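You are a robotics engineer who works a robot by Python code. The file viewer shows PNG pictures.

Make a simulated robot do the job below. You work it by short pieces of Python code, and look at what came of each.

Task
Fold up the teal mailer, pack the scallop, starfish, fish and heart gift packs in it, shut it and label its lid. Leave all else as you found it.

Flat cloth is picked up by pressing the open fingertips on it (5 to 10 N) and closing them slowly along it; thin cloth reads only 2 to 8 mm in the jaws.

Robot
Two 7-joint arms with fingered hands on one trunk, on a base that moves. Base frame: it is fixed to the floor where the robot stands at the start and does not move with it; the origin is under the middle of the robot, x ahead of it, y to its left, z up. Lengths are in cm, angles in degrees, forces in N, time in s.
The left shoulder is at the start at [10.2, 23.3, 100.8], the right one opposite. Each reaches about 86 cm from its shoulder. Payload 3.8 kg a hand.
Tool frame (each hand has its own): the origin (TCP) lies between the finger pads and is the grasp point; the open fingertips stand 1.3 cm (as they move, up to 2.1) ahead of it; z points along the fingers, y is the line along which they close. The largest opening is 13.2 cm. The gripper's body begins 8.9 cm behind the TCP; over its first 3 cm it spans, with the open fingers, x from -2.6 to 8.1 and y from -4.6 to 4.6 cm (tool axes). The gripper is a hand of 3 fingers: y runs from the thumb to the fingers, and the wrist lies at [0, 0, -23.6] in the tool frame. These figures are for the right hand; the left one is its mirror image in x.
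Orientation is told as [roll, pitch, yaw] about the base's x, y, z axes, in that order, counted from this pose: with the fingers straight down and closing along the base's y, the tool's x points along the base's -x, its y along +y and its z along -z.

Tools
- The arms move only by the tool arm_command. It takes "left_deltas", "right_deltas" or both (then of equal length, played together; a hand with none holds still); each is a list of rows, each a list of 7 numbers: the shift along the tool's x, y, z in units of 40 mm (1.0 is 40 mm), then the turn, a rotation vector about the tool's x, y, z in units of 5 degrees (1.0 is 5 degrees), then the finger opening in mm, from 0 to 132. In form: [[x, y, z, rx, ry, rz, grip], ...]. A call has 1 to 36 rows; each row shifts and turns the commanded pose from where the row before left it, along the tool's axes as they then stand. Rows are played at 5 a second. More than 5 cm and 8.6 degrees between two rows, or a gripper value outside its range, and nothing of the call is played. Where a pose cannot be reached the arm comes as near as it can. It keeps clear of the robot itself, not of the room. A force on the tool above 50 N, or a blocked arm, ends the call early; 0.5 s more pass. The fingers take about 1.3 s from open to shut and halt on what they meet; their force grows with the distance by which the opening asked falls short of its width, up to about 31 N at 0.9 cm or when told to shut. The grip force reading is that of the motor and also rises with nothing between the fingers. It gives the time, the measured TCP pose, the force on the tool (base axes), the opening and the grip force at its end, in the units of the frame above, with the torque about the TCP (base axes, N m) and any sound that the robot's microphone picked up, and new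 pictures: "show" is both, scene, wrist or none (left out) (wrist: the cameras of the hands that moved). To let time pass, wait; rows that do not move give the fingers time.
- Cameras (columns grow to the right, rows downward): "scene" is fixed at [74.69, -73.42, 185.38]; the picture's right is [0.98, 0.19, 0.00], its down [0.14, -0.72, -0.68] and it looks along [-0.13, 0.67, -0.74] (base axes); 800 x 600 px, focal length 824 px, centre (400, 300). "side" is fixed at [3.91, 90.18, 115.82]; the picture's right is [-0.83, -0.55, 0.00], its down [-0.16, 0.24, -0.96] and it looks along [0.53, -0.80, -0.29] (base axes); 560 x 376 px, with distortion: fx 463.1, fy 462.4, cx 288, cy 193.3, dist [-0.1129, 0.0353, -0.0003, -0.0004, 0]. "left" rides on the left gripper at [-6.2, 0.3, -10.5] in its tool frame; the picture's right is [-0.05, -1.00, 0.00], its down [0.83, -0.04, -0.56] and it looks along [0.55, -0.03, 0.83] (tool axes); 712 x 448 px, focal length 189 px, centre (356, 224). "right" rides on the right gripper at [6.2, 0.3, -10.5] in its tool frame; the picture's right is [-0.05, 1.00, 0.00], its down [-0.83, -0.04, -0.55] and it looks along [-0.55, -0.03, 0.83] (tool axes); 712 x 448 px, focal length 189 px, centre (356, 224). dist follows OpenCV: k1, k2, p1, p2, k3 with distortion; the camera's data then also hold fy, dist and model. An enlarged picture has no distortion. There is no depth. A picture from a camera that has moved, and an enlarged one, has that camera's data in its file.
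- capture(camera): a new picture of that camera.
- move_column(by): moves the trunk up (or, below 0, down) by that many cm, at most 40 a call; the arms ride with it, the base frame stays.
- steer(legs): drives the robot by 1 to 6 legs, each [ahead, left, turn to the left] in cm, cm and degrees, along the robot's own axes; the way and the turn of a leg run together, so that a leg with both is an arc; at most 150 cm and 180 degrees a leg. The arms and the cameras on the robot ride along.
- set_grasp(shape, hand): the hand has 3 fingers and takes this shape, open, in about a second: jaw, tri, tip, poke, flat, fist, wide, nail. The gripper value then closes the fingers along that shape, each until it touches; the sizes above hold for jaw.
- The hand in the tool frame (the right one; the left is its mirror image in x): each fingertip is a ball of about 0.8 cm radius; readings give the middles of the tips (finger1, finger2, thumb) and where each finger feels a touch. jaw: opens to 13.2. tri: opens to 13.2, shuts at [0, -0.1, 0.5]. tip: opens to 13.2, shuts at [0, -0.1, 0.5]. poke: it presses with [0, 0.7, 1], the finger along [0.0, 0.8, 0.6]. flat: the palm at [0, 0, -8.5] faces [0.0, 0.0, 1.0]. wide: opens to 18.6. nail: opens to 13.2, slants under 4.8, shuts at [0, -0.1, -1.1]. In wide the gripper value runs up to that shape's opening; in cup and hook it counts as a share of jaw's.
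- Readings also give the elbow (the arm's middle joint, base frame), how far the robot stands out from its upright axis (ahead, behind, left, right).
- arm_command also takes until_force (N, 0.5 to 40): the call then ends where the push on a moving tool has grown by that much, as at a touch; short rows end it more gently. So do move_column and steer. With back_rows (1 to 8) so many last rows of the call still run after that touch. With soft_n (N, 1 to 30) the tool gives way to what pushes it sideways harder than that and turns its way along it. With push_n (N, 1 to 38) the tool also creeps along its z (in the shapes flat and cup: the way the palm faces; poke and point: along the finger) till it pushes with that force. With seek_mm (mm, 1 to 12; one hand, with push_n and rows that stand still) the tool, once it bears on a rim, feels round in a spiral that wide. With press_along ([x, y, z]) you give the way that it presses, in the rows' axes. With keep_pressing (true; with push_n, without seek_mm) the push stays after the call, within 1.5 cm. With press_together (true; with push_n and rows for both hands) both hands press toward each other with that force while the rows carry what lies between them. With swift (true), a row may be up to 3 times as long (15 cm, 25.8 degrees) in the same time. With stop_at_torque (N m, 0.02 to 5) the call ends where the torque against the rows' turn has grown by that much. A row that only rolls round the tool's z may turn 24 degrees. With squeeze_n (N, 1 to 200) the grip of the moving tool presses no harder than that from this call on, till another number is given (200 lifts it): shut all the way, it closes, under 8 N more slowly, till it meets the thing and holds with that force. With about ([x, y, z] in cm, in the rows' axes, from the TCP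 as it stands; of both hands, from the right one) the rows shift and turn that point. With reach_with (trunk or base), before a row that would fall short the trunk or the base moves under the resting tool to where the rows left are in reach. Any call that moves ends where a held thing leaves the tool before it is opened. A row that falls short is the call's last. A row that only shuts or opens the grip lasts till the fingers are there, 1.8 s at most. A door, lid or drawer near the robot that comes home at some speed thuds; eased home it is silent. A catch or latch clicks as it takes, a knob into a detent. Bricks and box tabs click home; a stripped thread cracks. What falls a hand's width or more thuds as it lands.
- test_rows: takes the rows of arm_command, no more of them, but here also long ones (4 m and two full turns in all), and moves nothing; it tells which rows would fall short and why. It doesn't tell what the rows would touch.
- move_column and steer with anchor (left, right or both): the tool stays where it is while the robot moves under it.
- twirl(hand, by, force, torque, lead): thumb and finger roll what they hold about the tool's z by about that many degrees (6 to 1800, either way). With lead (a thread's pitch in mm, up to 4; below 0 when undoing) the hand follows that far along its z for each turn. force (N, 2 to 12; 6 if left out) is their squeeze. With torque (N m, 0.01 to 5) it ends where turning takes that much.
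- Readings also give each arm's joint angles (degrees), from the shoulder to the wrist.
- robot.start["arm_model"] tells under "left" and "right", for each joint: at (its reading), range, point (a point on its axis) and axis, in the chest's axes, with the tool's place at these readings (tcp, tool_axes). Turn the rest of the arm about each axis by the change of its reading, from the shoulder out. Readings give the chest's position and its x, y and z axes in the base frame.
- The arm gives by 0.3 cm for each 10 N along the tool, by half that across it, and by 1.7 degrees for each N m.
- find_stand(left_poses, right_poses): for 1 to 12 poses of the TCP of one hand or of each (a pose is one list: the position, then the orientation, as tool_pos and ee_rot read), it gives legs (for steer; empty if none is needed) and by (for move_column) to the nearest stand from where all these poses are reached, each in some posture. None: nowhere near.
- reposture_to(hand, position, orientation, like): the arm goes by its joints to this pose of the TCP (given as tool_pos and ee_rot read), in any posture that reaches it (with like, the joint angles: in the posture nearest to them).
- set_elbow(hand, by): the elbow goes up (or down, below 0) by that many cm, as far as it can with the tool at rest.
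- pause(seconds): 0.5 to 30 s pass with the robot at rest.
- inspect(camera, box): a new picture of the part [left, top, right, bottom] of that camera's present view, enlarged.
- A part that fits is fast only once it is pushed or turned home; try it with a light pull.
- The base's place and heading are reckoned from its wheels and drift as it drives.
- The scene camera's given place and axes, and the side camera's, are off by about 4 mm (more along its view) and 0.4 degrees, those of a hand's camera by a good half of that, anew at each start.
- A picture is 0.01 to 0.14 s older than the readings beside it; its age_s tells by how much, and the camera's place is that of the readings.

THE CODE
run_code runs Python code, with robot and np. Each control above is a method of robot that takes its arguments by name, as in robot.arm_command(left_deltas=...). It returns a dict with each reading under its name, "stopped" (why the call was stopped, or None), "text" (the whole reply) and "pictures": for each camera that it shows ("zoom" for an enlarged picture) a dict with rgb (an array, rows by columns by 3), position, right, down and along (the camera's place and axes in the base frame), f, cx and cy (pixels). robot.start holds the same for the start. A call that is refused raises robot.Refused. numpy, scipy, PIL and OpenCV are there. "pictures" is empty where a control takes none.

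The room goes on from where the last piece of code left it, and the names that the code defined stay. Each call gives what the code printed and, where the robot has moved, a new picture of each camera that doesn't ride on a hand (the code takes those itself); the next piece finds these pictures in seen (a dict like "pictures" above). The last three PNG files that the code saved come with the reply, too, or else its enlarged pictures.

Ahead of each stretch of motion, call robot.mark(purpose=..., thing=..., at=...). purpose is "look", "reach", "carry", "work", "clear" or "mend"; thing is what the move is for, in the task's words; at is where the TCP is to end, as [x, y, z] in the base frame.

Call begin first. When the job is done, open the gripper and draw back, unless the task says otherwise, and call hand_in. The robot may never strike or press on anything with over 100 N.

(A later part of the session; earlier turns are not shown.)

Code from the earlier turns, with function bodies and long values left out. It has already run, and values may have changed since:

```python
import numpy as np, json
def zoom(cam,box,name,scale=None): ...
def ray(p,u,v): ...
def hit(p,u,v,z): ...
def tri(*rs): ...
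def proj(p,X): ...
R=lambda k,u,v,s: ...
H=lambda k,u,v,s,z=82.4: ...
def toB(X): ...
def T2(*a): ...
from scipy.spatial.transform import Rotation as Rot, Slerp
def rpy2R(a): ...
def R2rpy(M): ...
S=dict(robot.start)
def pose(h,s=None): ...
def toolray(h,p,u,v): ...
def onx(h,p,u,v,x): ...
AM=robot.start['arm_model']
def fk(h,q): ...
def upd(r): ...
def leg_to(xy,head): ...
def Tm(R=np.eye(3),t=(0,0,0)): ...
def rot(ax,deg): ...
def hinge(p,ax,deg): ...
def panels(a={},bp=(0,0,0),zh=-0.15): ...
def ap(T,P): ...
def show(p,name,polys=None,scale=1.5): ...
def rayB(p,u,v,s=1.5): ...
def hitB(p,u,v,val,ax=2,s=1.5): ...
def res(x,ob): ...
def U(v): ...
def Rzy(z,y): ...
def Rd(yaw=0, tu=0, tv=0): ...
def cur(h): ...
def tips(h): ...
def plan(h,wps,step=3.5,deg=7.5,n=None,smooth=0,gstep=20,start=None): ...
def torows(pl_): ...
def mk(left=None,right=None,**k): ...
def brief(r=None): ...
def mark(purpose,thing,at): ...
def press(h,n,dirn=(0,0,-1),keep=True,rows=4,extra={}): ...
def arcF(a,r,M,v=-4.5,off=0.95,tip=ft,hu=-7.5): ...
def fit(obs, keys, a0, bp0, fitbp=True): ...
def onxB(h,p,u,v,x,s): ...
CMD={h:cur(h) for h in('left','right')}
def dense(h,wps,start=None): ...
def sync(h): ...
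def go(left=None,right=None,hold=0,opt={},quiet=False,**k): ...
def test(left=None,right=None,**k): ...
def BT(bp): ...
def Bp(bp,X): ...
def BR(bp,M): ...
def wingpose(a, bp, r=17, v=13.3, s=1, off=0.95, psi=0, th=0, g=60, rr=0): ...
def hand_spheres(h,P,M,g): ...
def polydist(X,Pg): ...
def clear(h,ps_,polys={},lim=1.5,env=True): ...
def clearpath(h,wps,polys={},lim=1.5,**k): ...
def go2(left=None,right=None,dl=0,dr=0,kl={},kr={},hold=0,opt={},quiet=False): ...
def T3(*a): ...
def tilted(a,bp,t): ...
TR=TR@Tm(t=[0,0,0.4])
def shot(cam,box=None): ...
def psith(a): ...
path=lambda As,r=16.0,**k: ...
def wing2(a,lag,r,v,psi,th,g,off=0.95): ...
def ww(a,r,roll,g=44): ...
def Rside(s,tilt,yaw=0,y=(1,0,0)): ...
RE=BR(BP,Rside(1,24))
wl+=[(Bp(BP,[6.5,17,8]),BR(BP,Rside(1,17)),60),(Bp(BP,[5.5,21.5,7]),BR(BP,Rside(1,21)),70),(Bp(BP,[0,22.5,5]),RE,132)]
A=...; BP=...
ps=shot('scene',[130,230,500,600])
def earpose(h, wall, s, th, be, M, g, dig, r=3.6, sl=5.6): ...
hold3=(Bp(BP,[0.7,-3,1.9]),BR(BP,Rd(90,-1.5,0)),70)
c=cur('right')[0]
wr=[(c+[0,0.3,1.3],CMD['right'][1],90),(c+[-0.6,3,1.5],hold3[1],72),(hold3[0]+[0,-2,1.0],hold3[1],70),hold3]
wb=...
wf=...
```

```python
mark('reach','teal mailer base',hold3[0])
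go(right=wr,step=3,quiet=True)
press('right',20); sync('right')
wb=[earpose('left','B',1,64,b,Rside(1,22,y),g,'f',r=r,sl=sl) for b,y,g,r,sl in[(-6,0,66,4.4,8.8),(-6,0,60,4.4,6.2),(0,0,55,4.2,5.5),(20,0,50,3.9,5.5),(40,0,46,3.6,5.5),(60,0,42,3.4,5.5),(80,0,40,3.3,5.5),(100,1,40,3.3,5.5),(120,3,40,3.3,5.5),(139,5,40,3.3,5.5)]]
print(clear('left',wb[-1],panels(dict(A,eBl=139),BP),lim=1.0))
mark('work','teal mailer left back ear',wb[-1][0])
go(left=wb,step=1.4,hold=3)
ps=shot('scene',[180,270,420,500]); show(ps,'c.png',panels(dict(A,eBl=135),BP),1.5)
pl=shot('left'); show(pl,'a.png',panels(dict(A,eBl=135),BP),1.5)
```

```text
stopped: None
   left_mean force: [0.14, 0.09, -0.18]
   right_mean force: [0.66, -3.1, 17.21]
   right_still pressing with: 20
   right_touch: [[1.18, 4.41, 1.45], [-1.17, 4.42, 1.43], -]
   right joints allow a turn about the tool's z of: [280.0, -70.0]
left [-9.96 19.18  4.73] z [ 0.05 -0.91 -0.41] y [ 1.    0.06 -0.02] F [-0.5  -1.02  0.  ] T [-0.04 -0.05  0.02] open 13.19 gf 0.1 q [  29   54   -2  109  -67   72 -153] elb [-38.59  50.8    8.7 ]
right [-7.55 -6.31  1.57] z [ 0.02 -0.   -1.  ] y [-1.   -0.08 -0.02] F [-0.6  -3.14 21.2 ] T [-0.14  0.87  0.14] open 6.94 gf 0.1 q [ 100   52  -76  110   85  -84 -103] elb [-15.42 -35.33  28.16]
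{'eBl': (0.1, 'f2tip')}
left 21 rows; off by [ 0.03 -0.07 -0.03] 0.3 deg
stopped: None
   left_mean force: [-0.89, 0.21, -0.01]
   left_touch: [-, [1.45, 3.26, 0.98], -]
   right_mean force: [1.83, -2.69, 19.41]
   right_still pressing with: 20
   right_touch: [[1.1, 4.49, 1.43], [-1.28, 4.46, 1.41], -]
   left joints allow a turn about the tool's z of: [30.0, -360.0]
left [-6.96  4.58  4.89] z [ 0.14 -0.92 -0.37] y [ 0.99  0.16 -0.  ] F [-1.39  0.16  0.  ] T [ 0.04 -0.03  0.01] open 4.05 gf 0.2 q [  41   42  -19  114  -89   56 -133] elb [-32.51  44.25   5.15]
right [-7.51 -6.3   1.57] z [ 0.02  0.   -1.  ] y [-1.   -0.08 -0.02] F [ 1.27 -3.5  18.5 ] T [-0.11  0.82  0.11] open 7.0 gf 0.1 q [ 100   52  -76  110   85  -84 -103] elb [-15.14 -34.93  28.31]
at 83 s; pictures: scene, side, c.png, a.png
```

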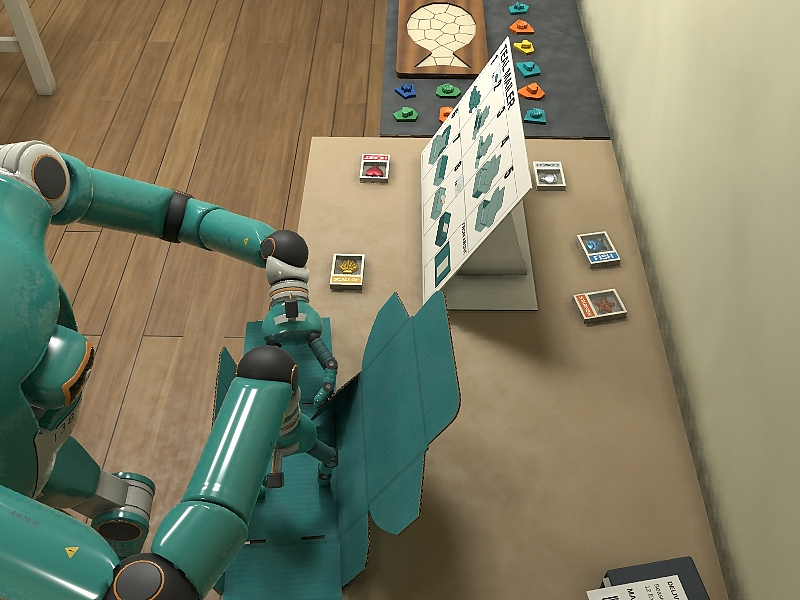

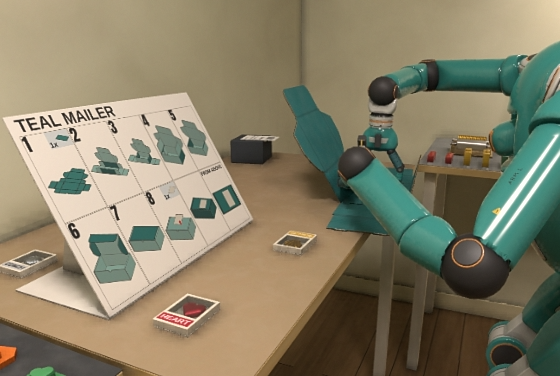

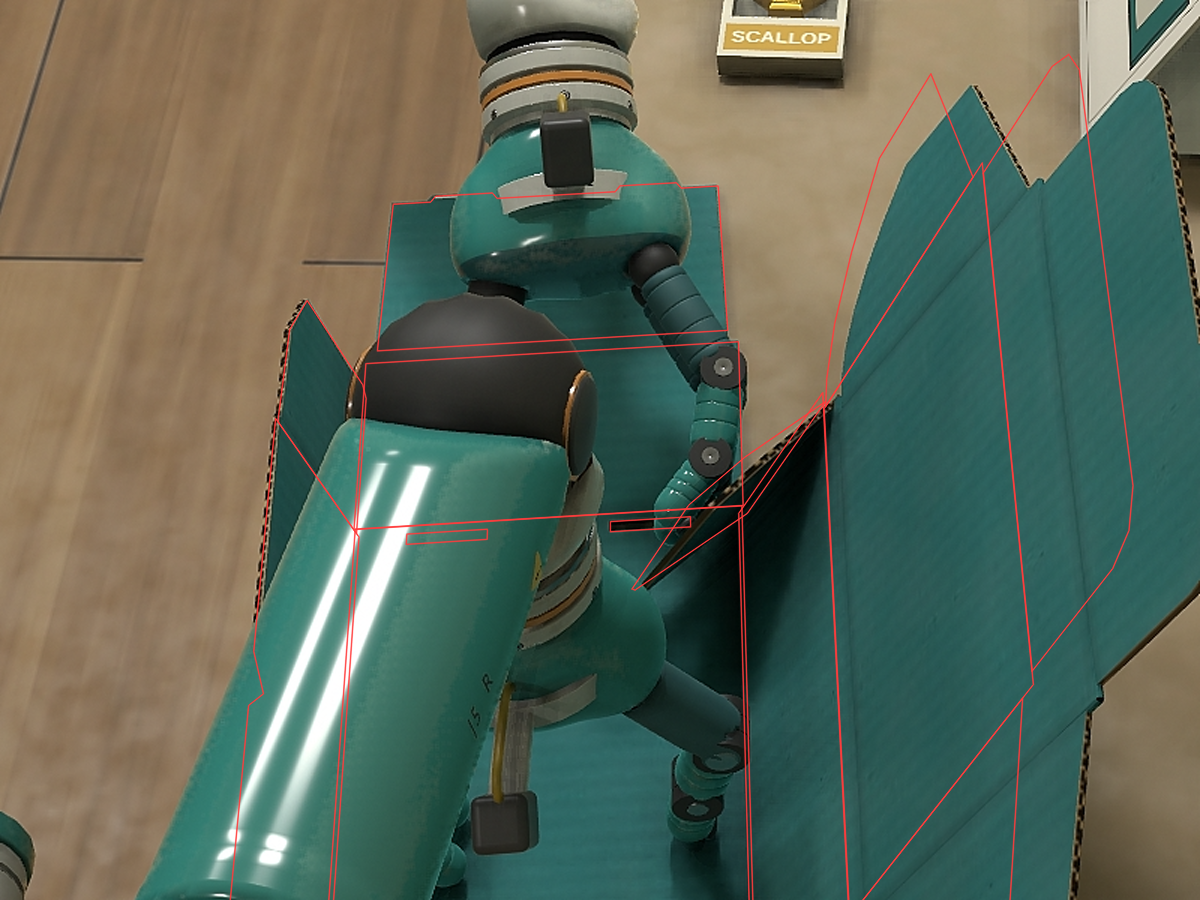

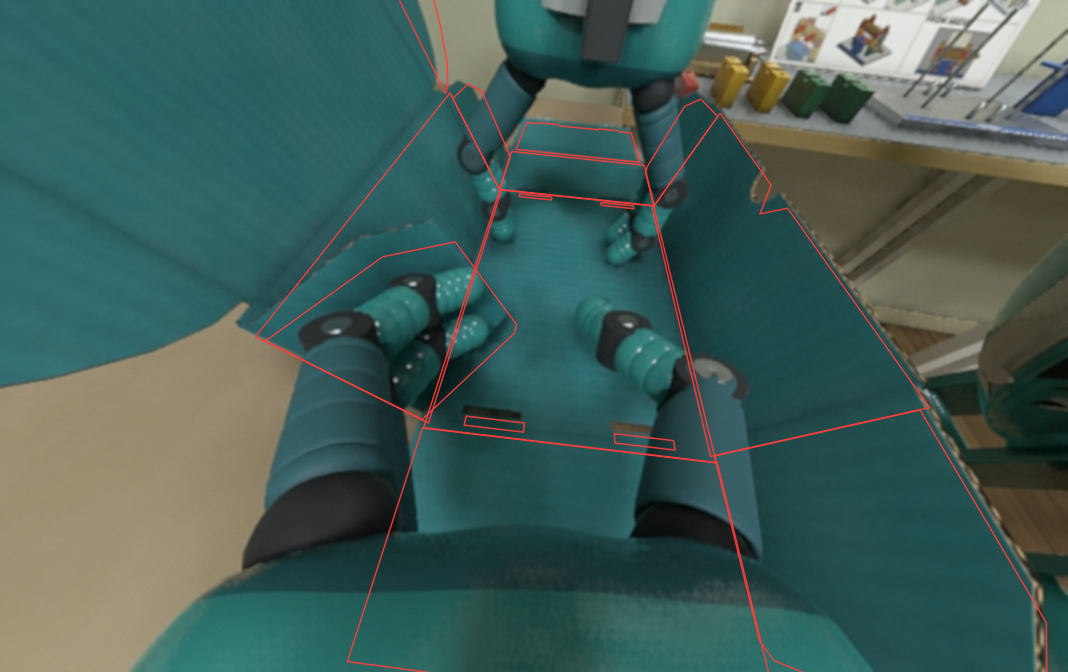

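```python
wf=[earpose('left','F',1,76,b,Rside(1,22,y),g,'t',r=r,sl=sl) for b,y,g,r,sl in[(-6,0,40,3.8,8.6),(-6,0,40,3.8,6.0),(0,0,40,3.7,5.5),(20,0,36,3.6,5.5),(40,0,32,3.5,5.5),(60,0,28,3.5,5.5),(80,0,26,3.5,5.5),(100,-1,26,3.5,5.5),(120,-3,26,3.5,5.5),(139,-4,26,3.5,5.5)]]
back=[wb[-2],wb[-3],wb[-4],(Bp(BP,[0.5,18.5,4.8]),BR(BP,Rside(1,22)),40),(Bp(BP,[-3,21,4]),BR(BP,Rside(1,22)),40)]
clearpath('left',back[3:]+wf[:2],panels(dict(A,eBl=72),BP),lim=1.0,start=back[2][:2])
print(clear('left',wf[-1],panels(dict(A,eBl=100,eFl=139),BP),lim=1.0))
mark('reach','teal mailer left front ear',wf[1][0])
go(left=back+wf[:1],step=2.6,quiet=True)
ps0=shot('scene',[180,270,420,500]); show(ps0,'b.png',panels(dict(A,eBl=70),BP),1.5)
mark('work','teal mailer left front ear',wf[-1][0])
go(left=wf[1:],step=1.4,hold=3)
pl=shot('left'); show(pl,'a.png',panels(dict(A,eBl=100,eFl=135),BP),1.5)
```

```text
left {'eBl': (-0.7, 'f1tip', '0/11'), 'eFl': (0.8, 'thtip', '8/11')}
{'eFl': (0.2, 'thtip'), 'eBl': (-1.0, 'f2m')}
left 15 rows; off by [-0.21 -0.1  -0.05] 0.2 deg
stopped: None
   left_mean force: [0.08, 0.98, 0.01]
   left_touch: [-, [0.98, 4.52, -0.73], [-0.54, -2.35, 1.33]]
   right_mean force: [2.05, -2.69, 20.24]
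   right_still pressing with: 20
   right_touch: [[1.1, 4.53, 1.39], [-1.17, 4.51, 1.42], -]
   left joints allow a turn about the tool's z of: [30.0, -360.0]
left [-11.42   4.3    4.43] z [ 0.   -0.93 -0.37] y [1. 0. 0.] F [-0.1   0.53  0.1 ] T [0.06 0.03 0.01] open 2.63 gf 0.1 q [  40   43  -20  116  -83   61 -140] elb [-33.08  44.65   5.27]
right [-7.53 -6.29  1.59] z [ 0.02 -0.   -1.  ] y [-1.   -0.08 -0.02] F [ 1.83 -3.2  20.4 ] T [-0.19  0.92  0.11] open 6.99 gf 0.1 q [ 100   52  -76  110   85  -84 -103] elb [-15.29 -35.18  28.4 ]
at 88 s; pictures: scene, side, b.png, a.png
```

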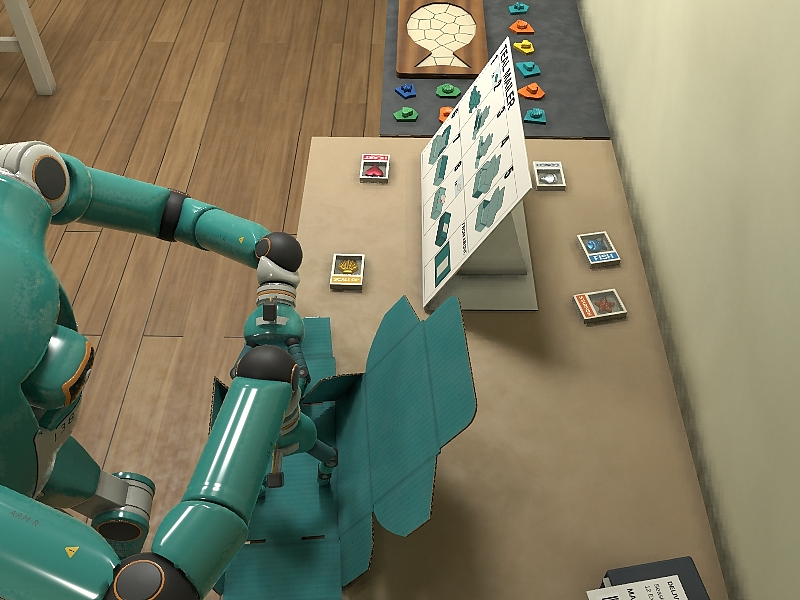

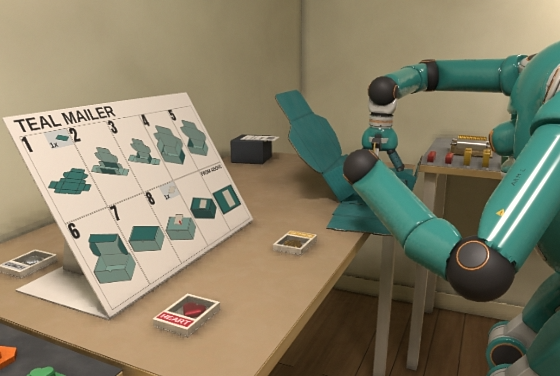

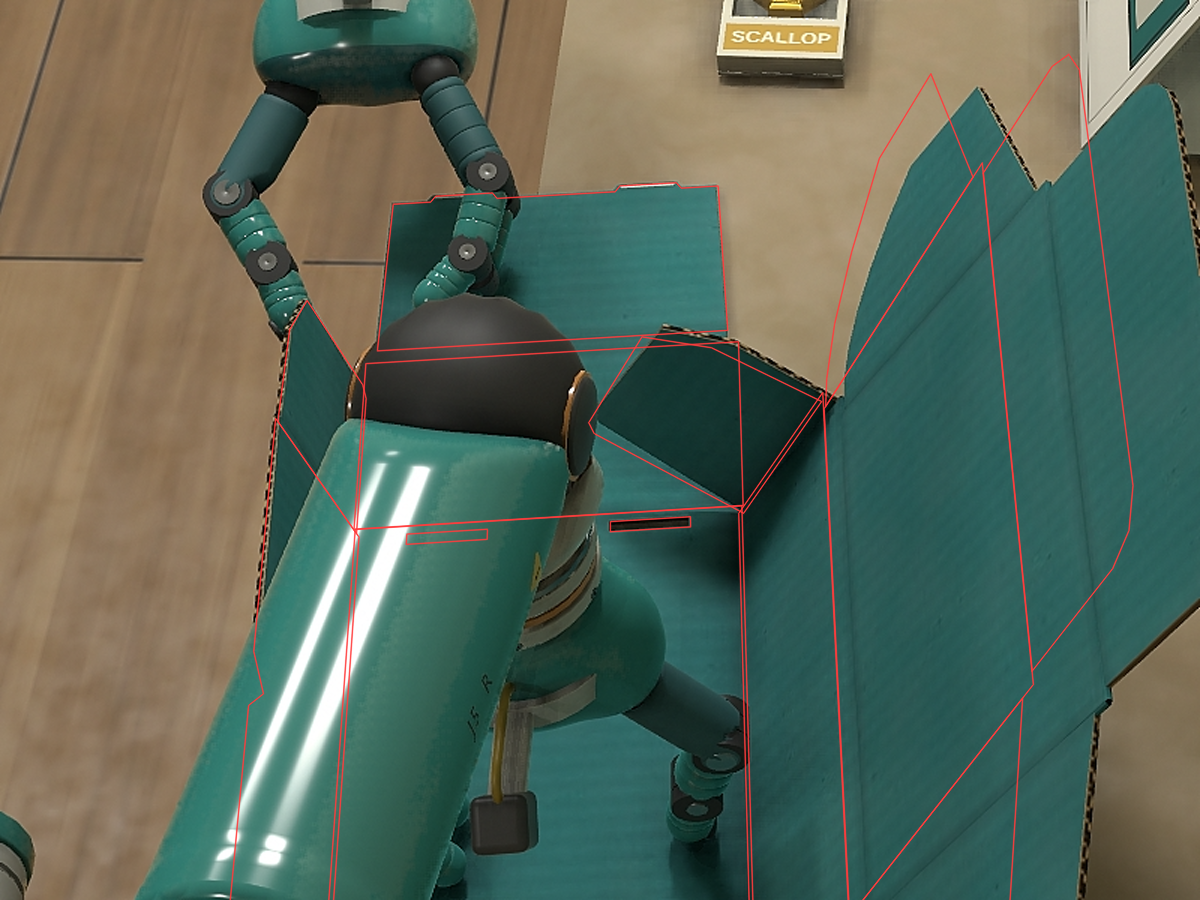

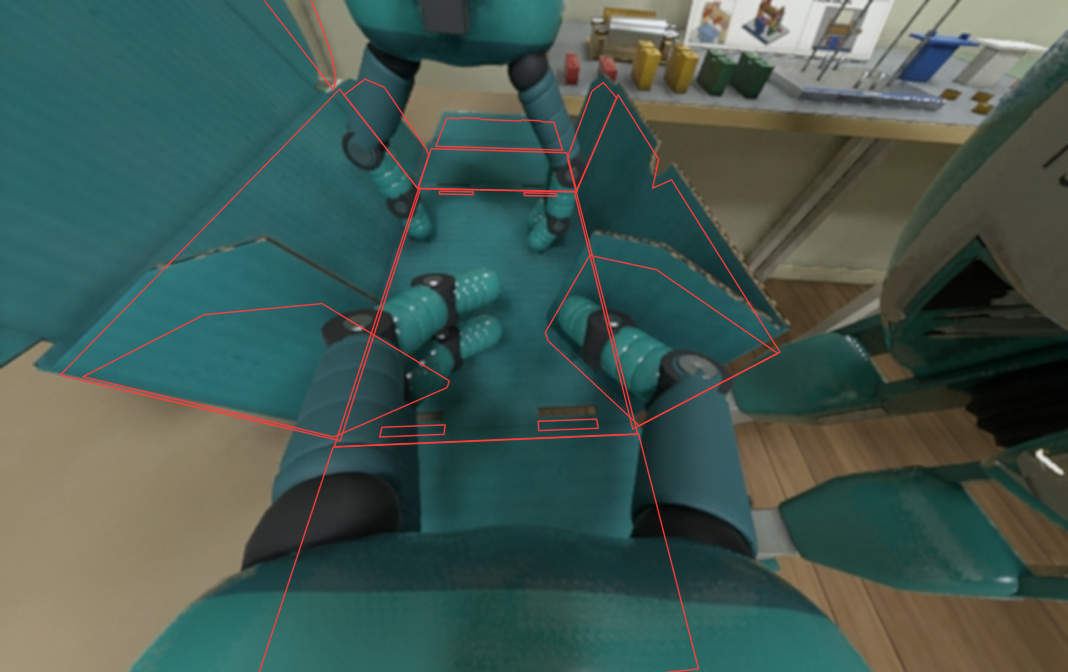

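```python
def sidepose(h,s,a,r,u,M,g,tipi,off=0.95):
    a_=np.radians(a); er=np.array([0,s*np.cos(a_),np.sin(a_)]); n=np.array([0,-s*np.sin(a_),np.cos(a_)])
    c=np.array([u,s*11.6,-0.15])+r*er-off*n
    tip=np.array(tipi(g)); return Bp(BP,c-M@tip),BR(BP,M),g
MS=Rside(1,20); upf=lambda g:[-1.2,g/20+0.8,0.5]
print(MS)
s0=sidepose('left',1,-3,18.3,-4.6,MS,90,upf); s1=sidepose('left',1,-3,15.3,-4.6,MS,90,upf)
wl=[wf[-2],wf[-3],wf[-4],(Bp(BP,[-2,19,4.8]),BR(BP,Rside(1,22)),30),(Bp(BP,[-8.5,28,4]),BR(BP,MS),70),(s0[0]+[0,0.5,2.5],s0[1],90),s0]
clearpath('left',wl[3:],panels(dict(A,eBl=70,eFl=70,B=57),BP),lim=1.2,start=wl[2][:2])
ws=[sidepose('left',1,a,r,u,MS,90,upf) for a,r,u in[(-3,15.3,-4.6),(5,15,-4.6),(15,14.8,-4.4),(30,14.7,-4),(45,14.7,-3.5),(60,14.7,-3),(75,14.7,-3),(88,14.7,-3),(97,14.7,-3)]]
for a,w in zip((0,5,15,30,45,60,75,88,95),ws): print(a,w[0],clear('left',w,panels(dict(A,eBl=90,eFl=90,B=57,Ol=a),BP),lim=1.2))
test(left=wl+ws)
mark('reach','teal mailer left side wall',s0[0])
go(left=wl,step=2.8,hold=1)
ps=shot('scene',[180,270,480,560]); show(ps,'c.png',panels(dict(A,eBl=68,eFl=68,B=57),BP),1.5)
pl=shot('left'); show(pl,'a.png',panels(dict(A,eBl=68,eFl=68,B=57),BP),1.5)
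```

```text
[[ 0.    1.    0.  ]
 [ 0.34  0.   -0.94]
 [-0.94  0.   -0.34]]
left {'eFl': (-0.8, 'thtip', '0/17'), 'eBl': (0.1, 'f2d', '0/17'), 'Il': (0.1, 'f2tip', '13/17')}
0 [-20.54  23.38  -2.86] {'Il': (0.2, 'f1m')}
5 [-20.52  23.18  -0.75] {'Il': (-0.4, 'f1m')}
15 [-20.28  22.71   1.81] {'Il': (-0.1, 'f1m')}
30 [-19.79  21.41   5.42] {'Il': (0.2, 'f1tip')}
45 [-19.13  19.31   8.62] {'Il': (0.1, 'f1tip')}
60 [-18.41  16.46  11.15] {'Il': (0.2, 'f1tip')}
75 [-18.15  13.02  12.85] {'Il': (0.2, 'f1tip')}
88 [-17.91   9.77  13.55] {'Il': (0.2, 'f1tip')}
95 [-17.74   7.47  13.6 ] {'Il': (-0.4, 'f1tip')}
11 rows: ['every row is in reach']
left 12 rows; off by [ 0.12 -0.02 -0.26] 0.5 deg
stopped: None
   right_still pressing with: 20
   right_touch: [[1.2, 4.55, 1.45], [-1.06, 4.5, 1.43], -]
   left joints allow a turn about the tool's z of: [0.0, -360.0]
left [-20.64  26.35  -3.27] z [ 0.07 -0.94 -0.34] y [ 1.    0.07 -0.  ] F [ 0.02 -0.41 -1.2 ] T [ 0.03 -0.02 -0.01] open 8.8 gf 0.0 q [   5   40   16  108  -68   87 -173] elb [-51.71  47.14   3.82]
right [-7.54 -6.27  1.58] z [ 0.02 -0.   -1.  ] y [-1.   -0.08 -0.02] F [ 1.72 -1.65 20.4 ] T [-0.1   0.86  0.12] open 6.99 gf 0.0 q [ 100   52  -76  110   85  -84 -103] elb [-15.57 -34.98  28.16]
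at 91 s; pictures: scene, side, c.png, a.png
```

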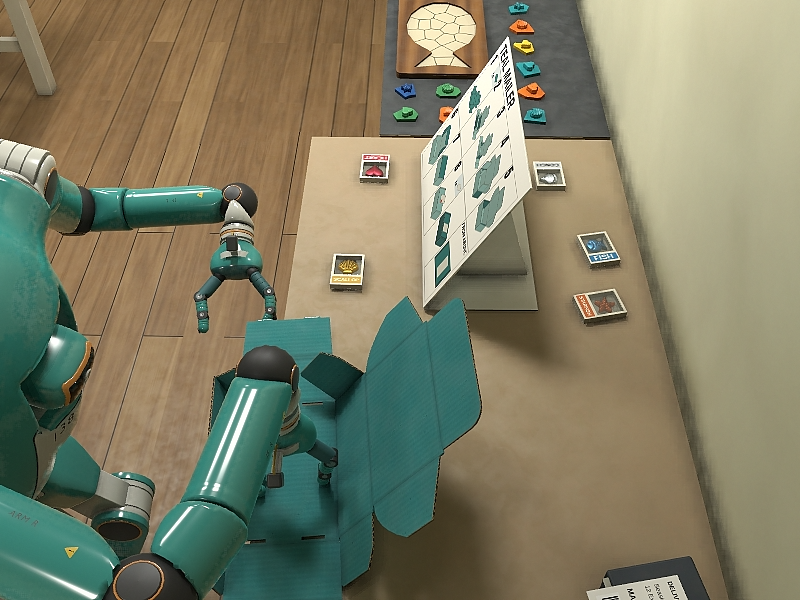

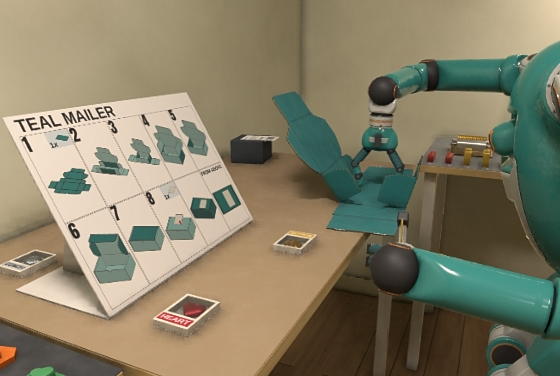

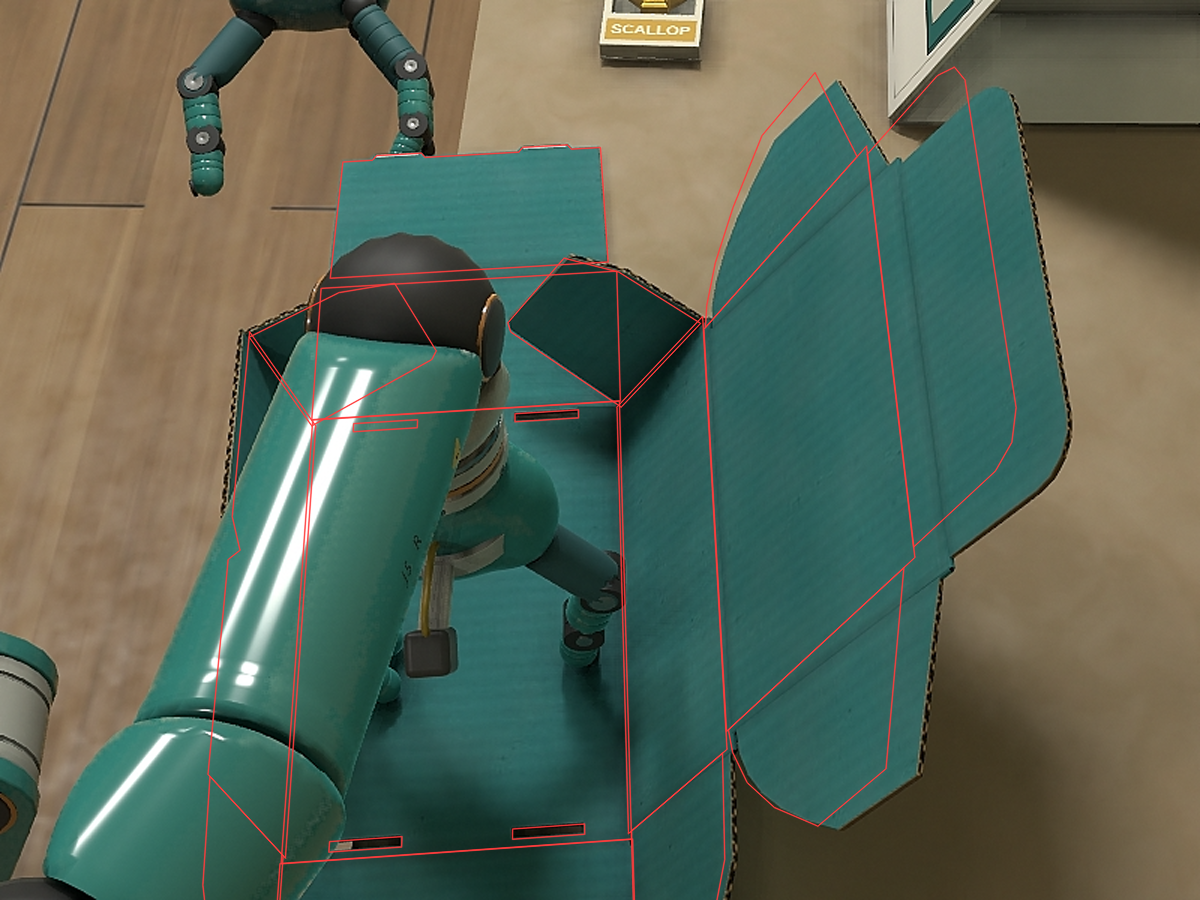

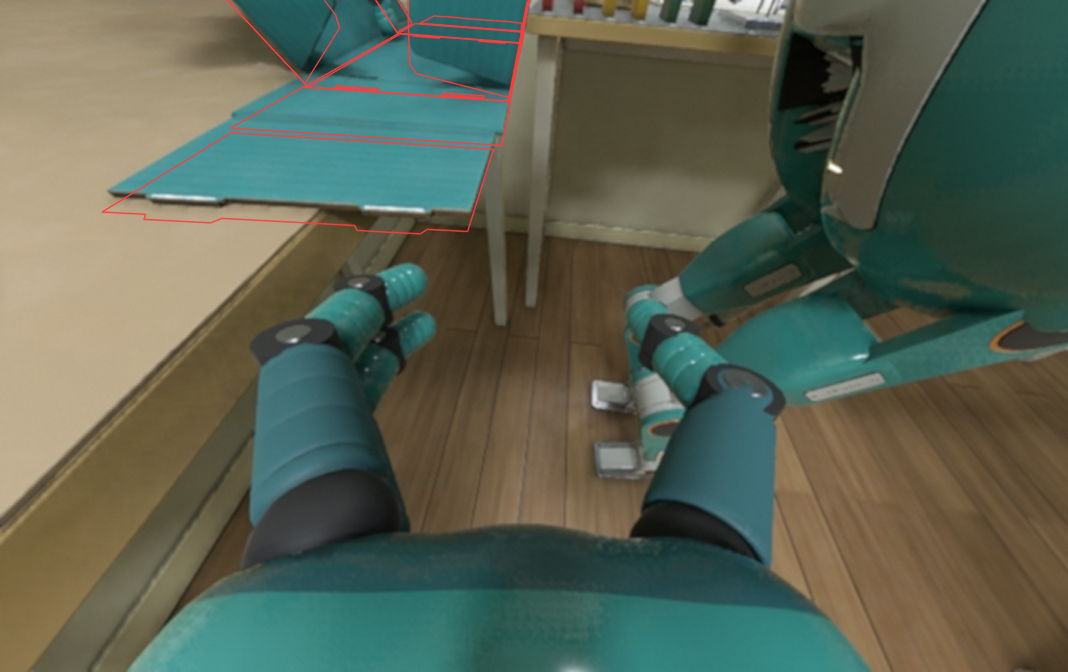

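```python
ws=[sidepose('left',1,a,r,u,MS,90,upf) for a,r,u in[(-3,15.3,-4.6),(5,15,-4.6),(15,14.8,-4.4),(30,14.7,-4),(45,14.7,-3.3),(60,14.7,-2.5),(75,14.7,-2),(88,14.7,-2),(98,14.7,-2)]]
mark('work','teal mailer left side wall',ws[-1][0])
go(left=ws,step=1.5,hold=3)
ps=shot('scene',[180,270,480,560]); show(ps,'c.png',panels(dict(A,eBl=90,eFl=90,B=54,F=74,Ol=90,Sl=4,Il=4),BP),1.5)
p=shot('side',[280,110,440,250]); show(p,'a.png',None,2)
```

```text
left 23 rows; off by [0.03 0.07 0.07] 0.3 deg
stopped: None
   left_mean force: [0.26, 0.82, -0.29]
   left_touch: [[-1.58, 5.66, 1.43], -, -]
   right_mean force: [2.08, -2.08, 20.08]
   right_still pressing with: 20
   right_touch: [[1.16, 4.47, 1.38], [-1.2, 4.55, 1.39], -]
   left joints allow a turn about the tool's z of: [50.0, -360.0]
left [-16.69   7.35  13.65] z [ 0.07 -0.94 -0.34] y [ 1.    0.07 -0.  ] F [0.01 0.61 0.2 ] T [-0.03  0.03  0.04] open 9.01 gf 0.1 q [  33   44   -3  135  -84   67 -122] elb [-36.44  46.45   4.85]
right [-7.55 -6.27  1.56] z [ 0.02 -0.   -1.  ] y [-1.   -0.07 -0.02] F [ 0.95 -3.03 19.6 ] T [-0.12  0.85  0.1 ] open 6.98 gf 0.0 q [ 100   52  -76  110   85  -84 -103] elb [-15.42 -35.11  27.9 ]
at 95 s; pictures: scene, side, c.png, a.png
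```

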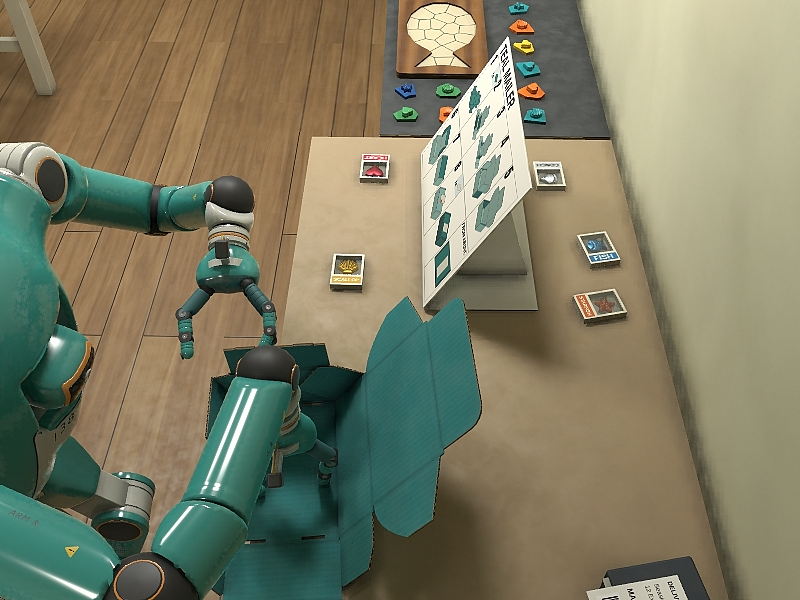

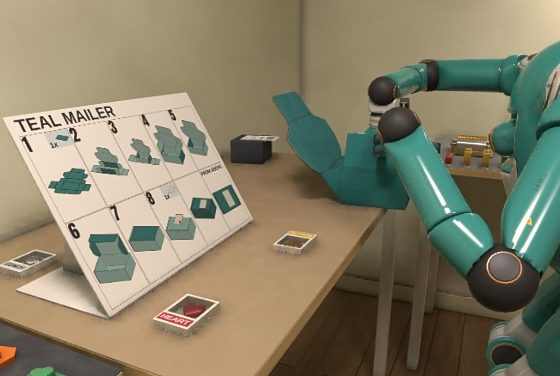

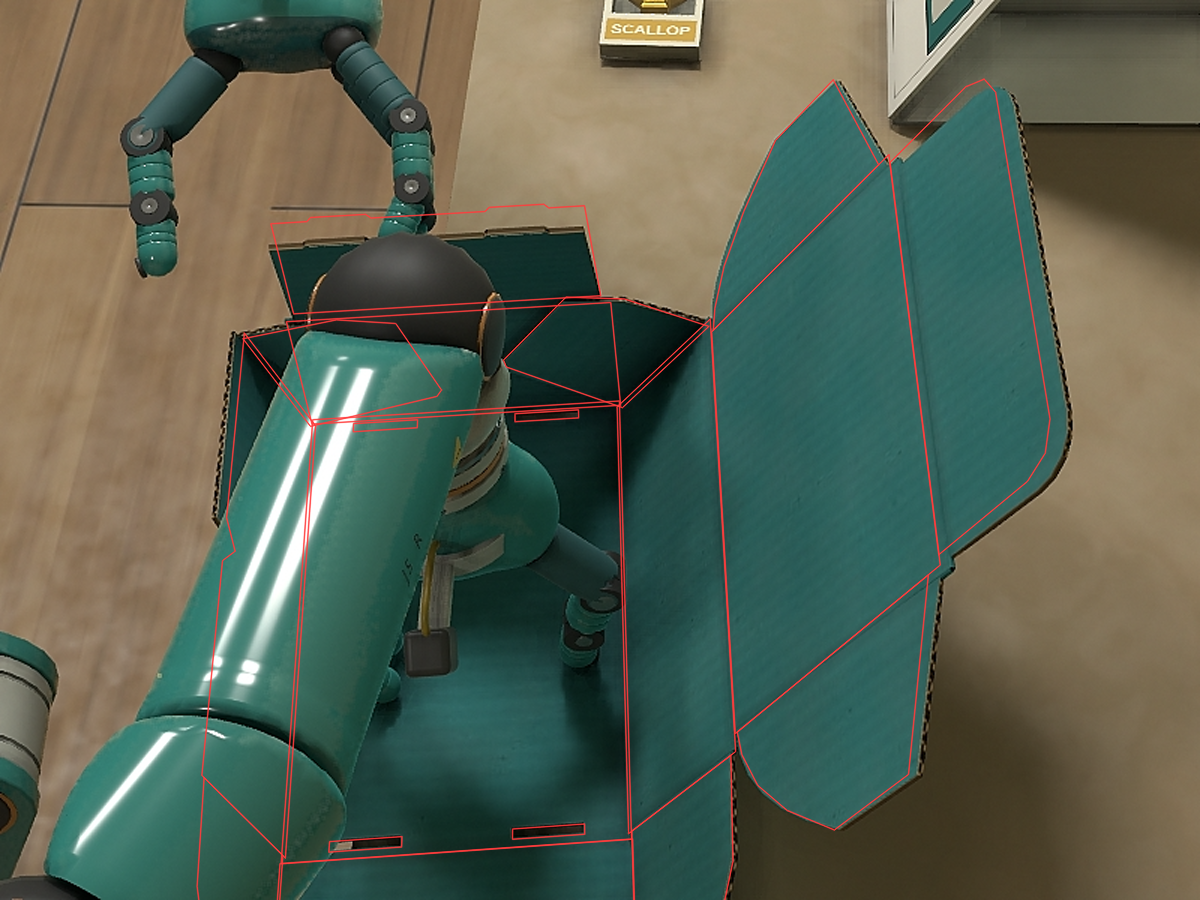

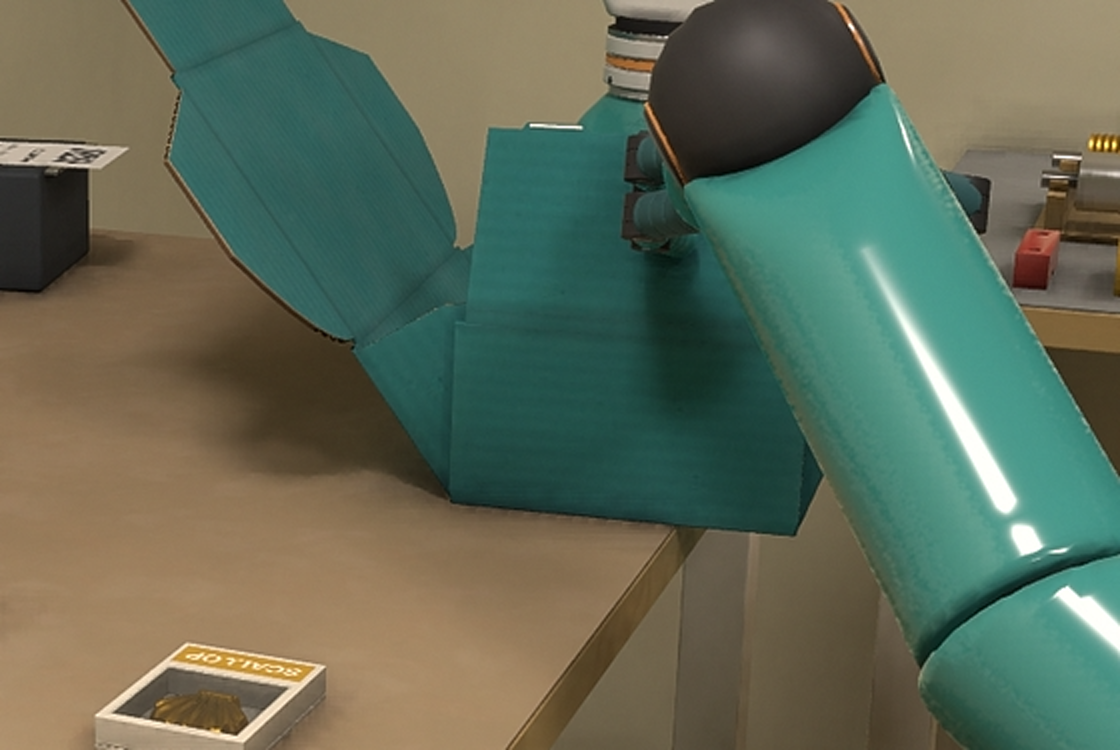

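```python
A.update(F=71,B=53,L=1,eBl=68,eFl=68,Ol=47)
ML=Rd(-90,-2,0)
hold4=(Bp(BP,[0.9,4.0,1.9]),BR(BP,ML),66)
wl=[sidepose('left',1,a,r,-2,Rside(1,t),90,upf) for a,r,t in[(85,14.9,22),(70,15.4,27),(55,16.2,33)]]
wl+=[(Bp(BP,[-5,22,17]),BR(BP,Rside(1,48)),80),(Bp(BP,[-1,13,14.5]),BR(BP,Rside(1,68)),70),(Bp(BP,[0.9,6.5,9]),BR(BP,Rside(1,80)),66),(hold4[0]+[0,1.5,3],BR(BP,Rside(1,82)),66)]
clearpath('left',wl[3:],panels(A,BP),lim=1.5,start=wl[2][:2])
test(left=wl)
c=cur('right')[0]
ME=BR(BP,Rside(-1,22,y=(1,0,0))); print(ME, CMD['right'][1])
for yy in(1,-1):
    ME=BR(BP,Rside(-1,22,y=(yy,0,0)))
    print(yy,np.degrees(Rot.from_matrix(CMD['right'][1].T@ME).magnitude()))
```

```text
left {'Il': (-0.8, 'f2tip', '1/20')}
8 rows: ['left hand would fall short: row 8 (row 8: the arm would meet the other arm; short by 4.0 cm and 3.0 degrees; the last pose is in reach with the trunk moved by 5.0 cm; with reach_with the robot looks for a place from which the rows are in reach)']
[[-0.03  1.   -0.07]
 [ 0.37  0.07  0.92]
 [ 0.93  0.   -0.37]] [[ 0.08 -1.    0.02]
 [-1.   -0.08 -0.  ]
 [ 0.   -0.02 -1.  ]]
1 179.31204465510518
-1 68.10909721767341
at 95 s; pictures: scene, side
```

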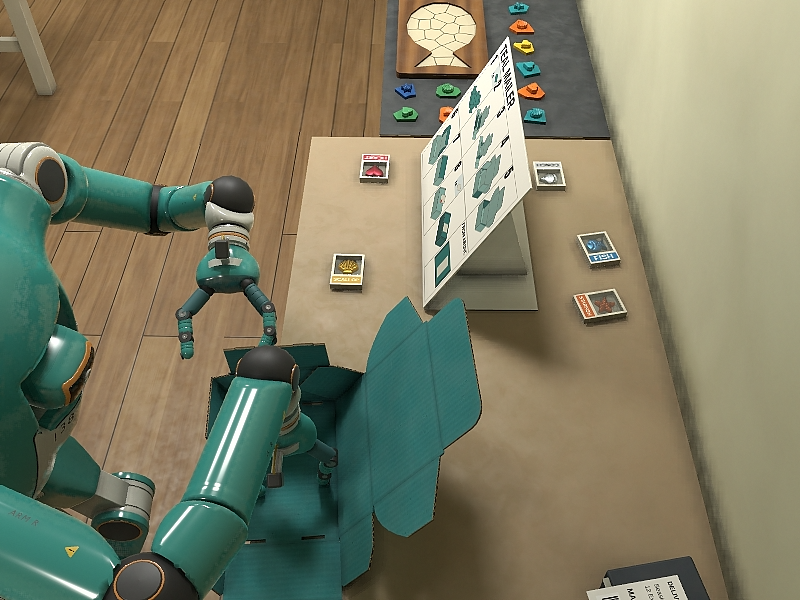

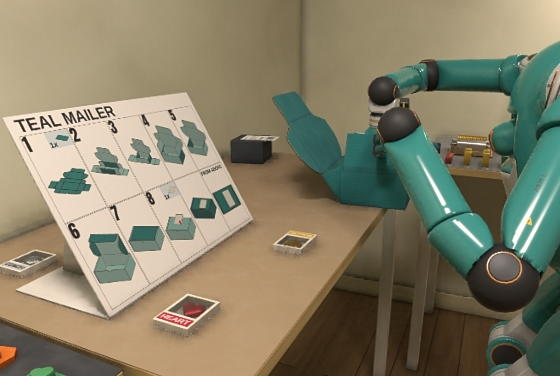

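```python
pS=shot('side',[400,100,530,200]); show(pS,'a.png',None,2)
pl=shot('left',[300,0,712,230]); show(pl,'b.png',None,2)
pr=shot('right'); show(pr,'c.png',None,1.5)
```

```text
at 95 s; pictures: a.png, b.png, c.png
```

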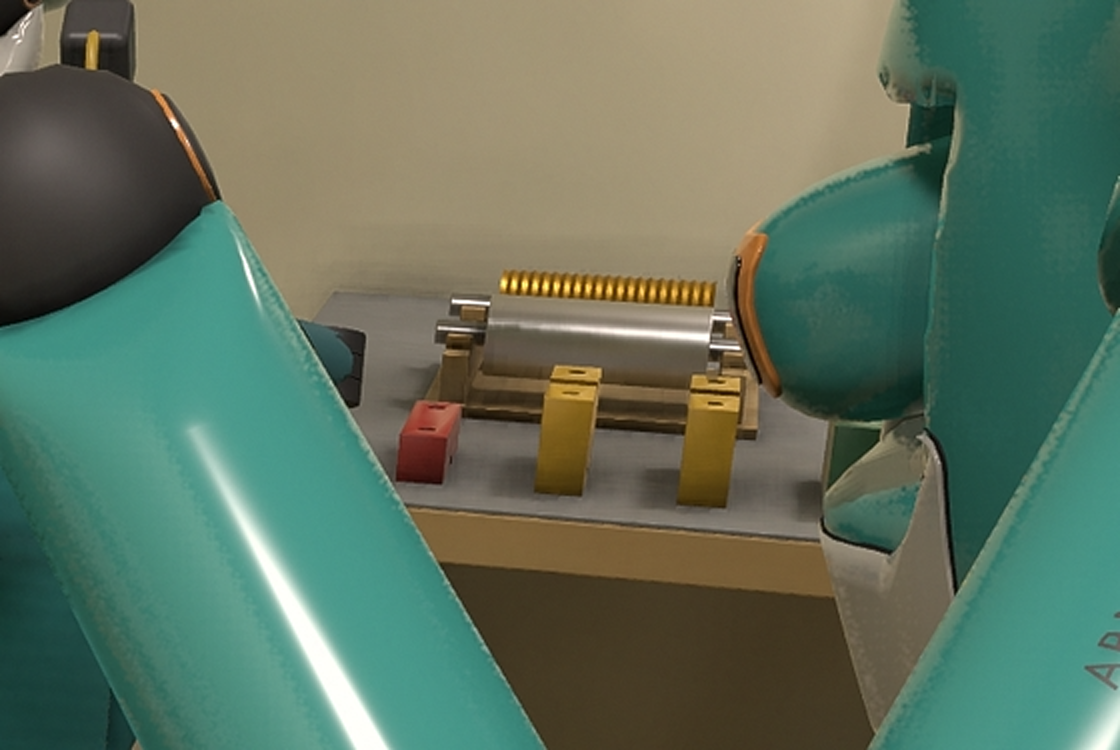

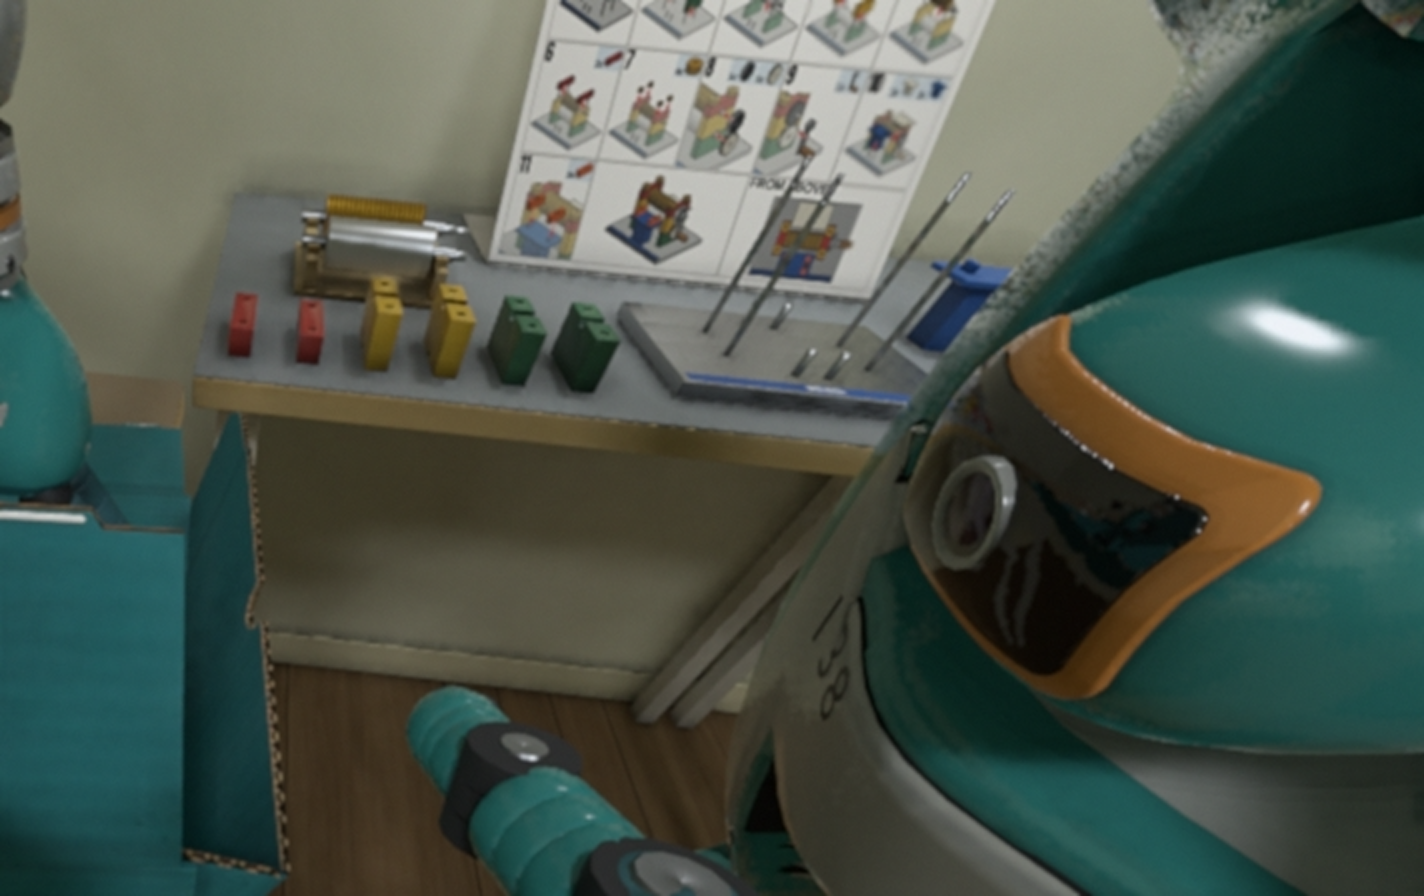

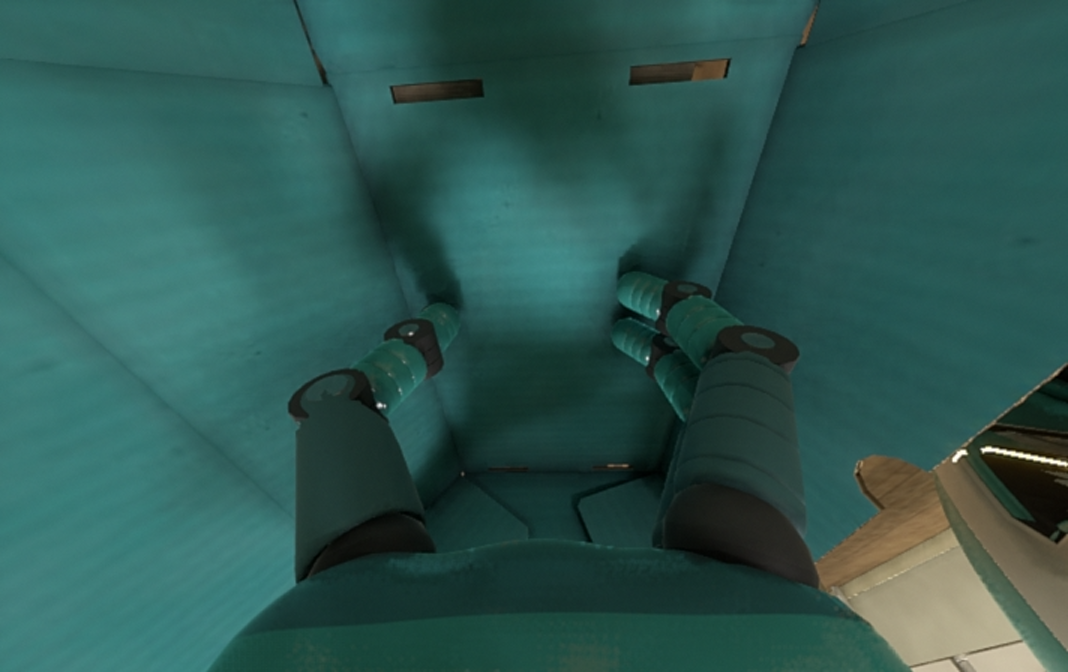

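```python
for n,q in dict(edge0=(196,378),edge1=(880,448),red=(238,355),yel=(376,370),yel2=(443,377),green=(580,391),rod1=(707,332),rod2=(727,356),rod3=(840,347),rod4=(869,369),card0=(490,260),card1=(868,297)).items():
    print(n,hitB(pl,*q,-0.3+(1.2 if 'rod' in n else 0),s=2))
b=hitB(pl,727,356,0.9,s=2); print('rod top',hitB(pl,840,176,b[1],1,2)); b=hitB(pl,376,370,-0.3,s=2); print('yellow top',hitB(pl,384,308,b[1],1,2))
print('side: edge',hitB(pS,408,507,-0.3,s=2),hitB(pS,818,540,-0.3,s=2),'yel',hitB(pS,560,493,-0.3,s=2))
def chest():
    Ti=np.linalg.inv(TR); return ap(Ti,S['chest position']),Ti[:3,:3]@np.array(S['chest axes']).T
def fkB(h,q):
    cp,C=chest(); p,M,pts=fk(h,q); return C@p+cp,C@M,pts@C.T+cp
def track(h,q0,pl_,gain=0.0):
    q=np.array(q0,float); lo,hi=np.array(AM[h]['range']).T; out=[]
    Q,Ms,_=pl_
    for P,M in zip(Q[1:],Ms[1:]):
        for it in range(6):
            p,m,pts=fkB(h,q); e=np.r_[(P-p)/20,Rot.from_matrix(M@m.T).as_rotvec()]
            J=np.zeros((6,7))
            for j in range(7):
                d=q.copy(); d[j]+=0.5; p2,m2,_=fkB(h,d); J[:,j]=np.r_[(p2-p)/20,Rot.from_matrix(m2@m.T).as_rotvec()]/0.5
            Jp=J.T@np.linalg.inv(J@J.T+1e-8*np.eye(6)); q=q+Jp@e
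        p,m,pts=fkB(h,q); out.append((q.copy(),pts[3]))
    return out
o=track('right',S['right_joint angles'],plan('right',[(Bp(BP,[0.7,-6,12]),BR(BP,Rd(60,0,-10)),70),(Bp(BP,[4,-20,9]),BR(BP,Rd(-60,0,-50)),60),earpose('right','B',-1,53,-6,Rside(-1,25),60,'f',r=4.6,sl=8.8)],step=4,deg=15))
for q,e in o: print(q.round(0),e)
```

```text
edge0 [-12.91 -43.11  -0.3 ]
edge1 [-68.55 -42.44  -0.3 ]
red [-16.13 -48.4   -0.3 ]
yel [-28.15 -48.05  -0.3 ]
yel2 [-33.94 -47.94  -0.3 ]
green [-45.73 -47.78  -0.3 ]
rod1 [-60.7  -60.77   0.9 ]
rod2 [-60.41 -55.18   0.9 ]
rod3 [-73.12 -60.15   0.9 ]
rod4 [-73.34 -55.32   0.9 ]
card0 [-44.05 -81.39  -0.3 ]
card1 [-87.65 -80.92  -0.3 ]
rod top [-60.26 -55.18  13.24]
yellow top [-27.54 -48.05   4.26]
side: edge [-22.92 -41.48  -0.3 ] [-39.12 -41.81  -0.3 ] yel [-28.89 -46.83  -0.3 ]
[101.  56. -72. 112.  90. -84. -96.] [-16.44 -37.13  29.61]
[102.  61. -69. 113.  96. -85. -89.] [-17.63 -39.08  31.22]
[103.  65. -65. 113. 101. -85. -82.] [-18.99 -40.86  32.8 ]
[101.  67. -65. 109. 106. -84. -77.] [-19.81 -42.    32.35]
[ 99.  69. -65. 105. 112. -84. -71.] [-20.73 -43.14  31.88]
[ 96.  72. -65. 101. 117. -82. -65.] [-21.76 -44.29  31.42]
[ 94.  74. -65.  98. 122. -81. -59.] [-22.89 -45.43  31.02]
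[ 91.  77. -65.  95. 127. -79. -53.] [-24.13 -46.55  30.69]
[ 88.  79. -65.  93. 132. -77. -46.] [-25.48 -47.65  30.47]
[ 85.  82. -66.  91. 138. -73. -40.] [-26.94 -48.69  30.39]
[ 82.  85. -67.  91. 143. -70. -33.] [-28.47 -49.67  30.5 ]
[ 80.  85. -68.  87. 148. -68. -27.] [-28.75 -49.86  29.72]
[ 77.  78. -69.  76. 154. -71. -23.] [-26.63 -48.42  26.7 ]
[ 75.  71. -71.  64. 161. -76. -18.] [-24.74 -46.47  23.42]
at 95 s; pictures: none, as the robot has not moved
```

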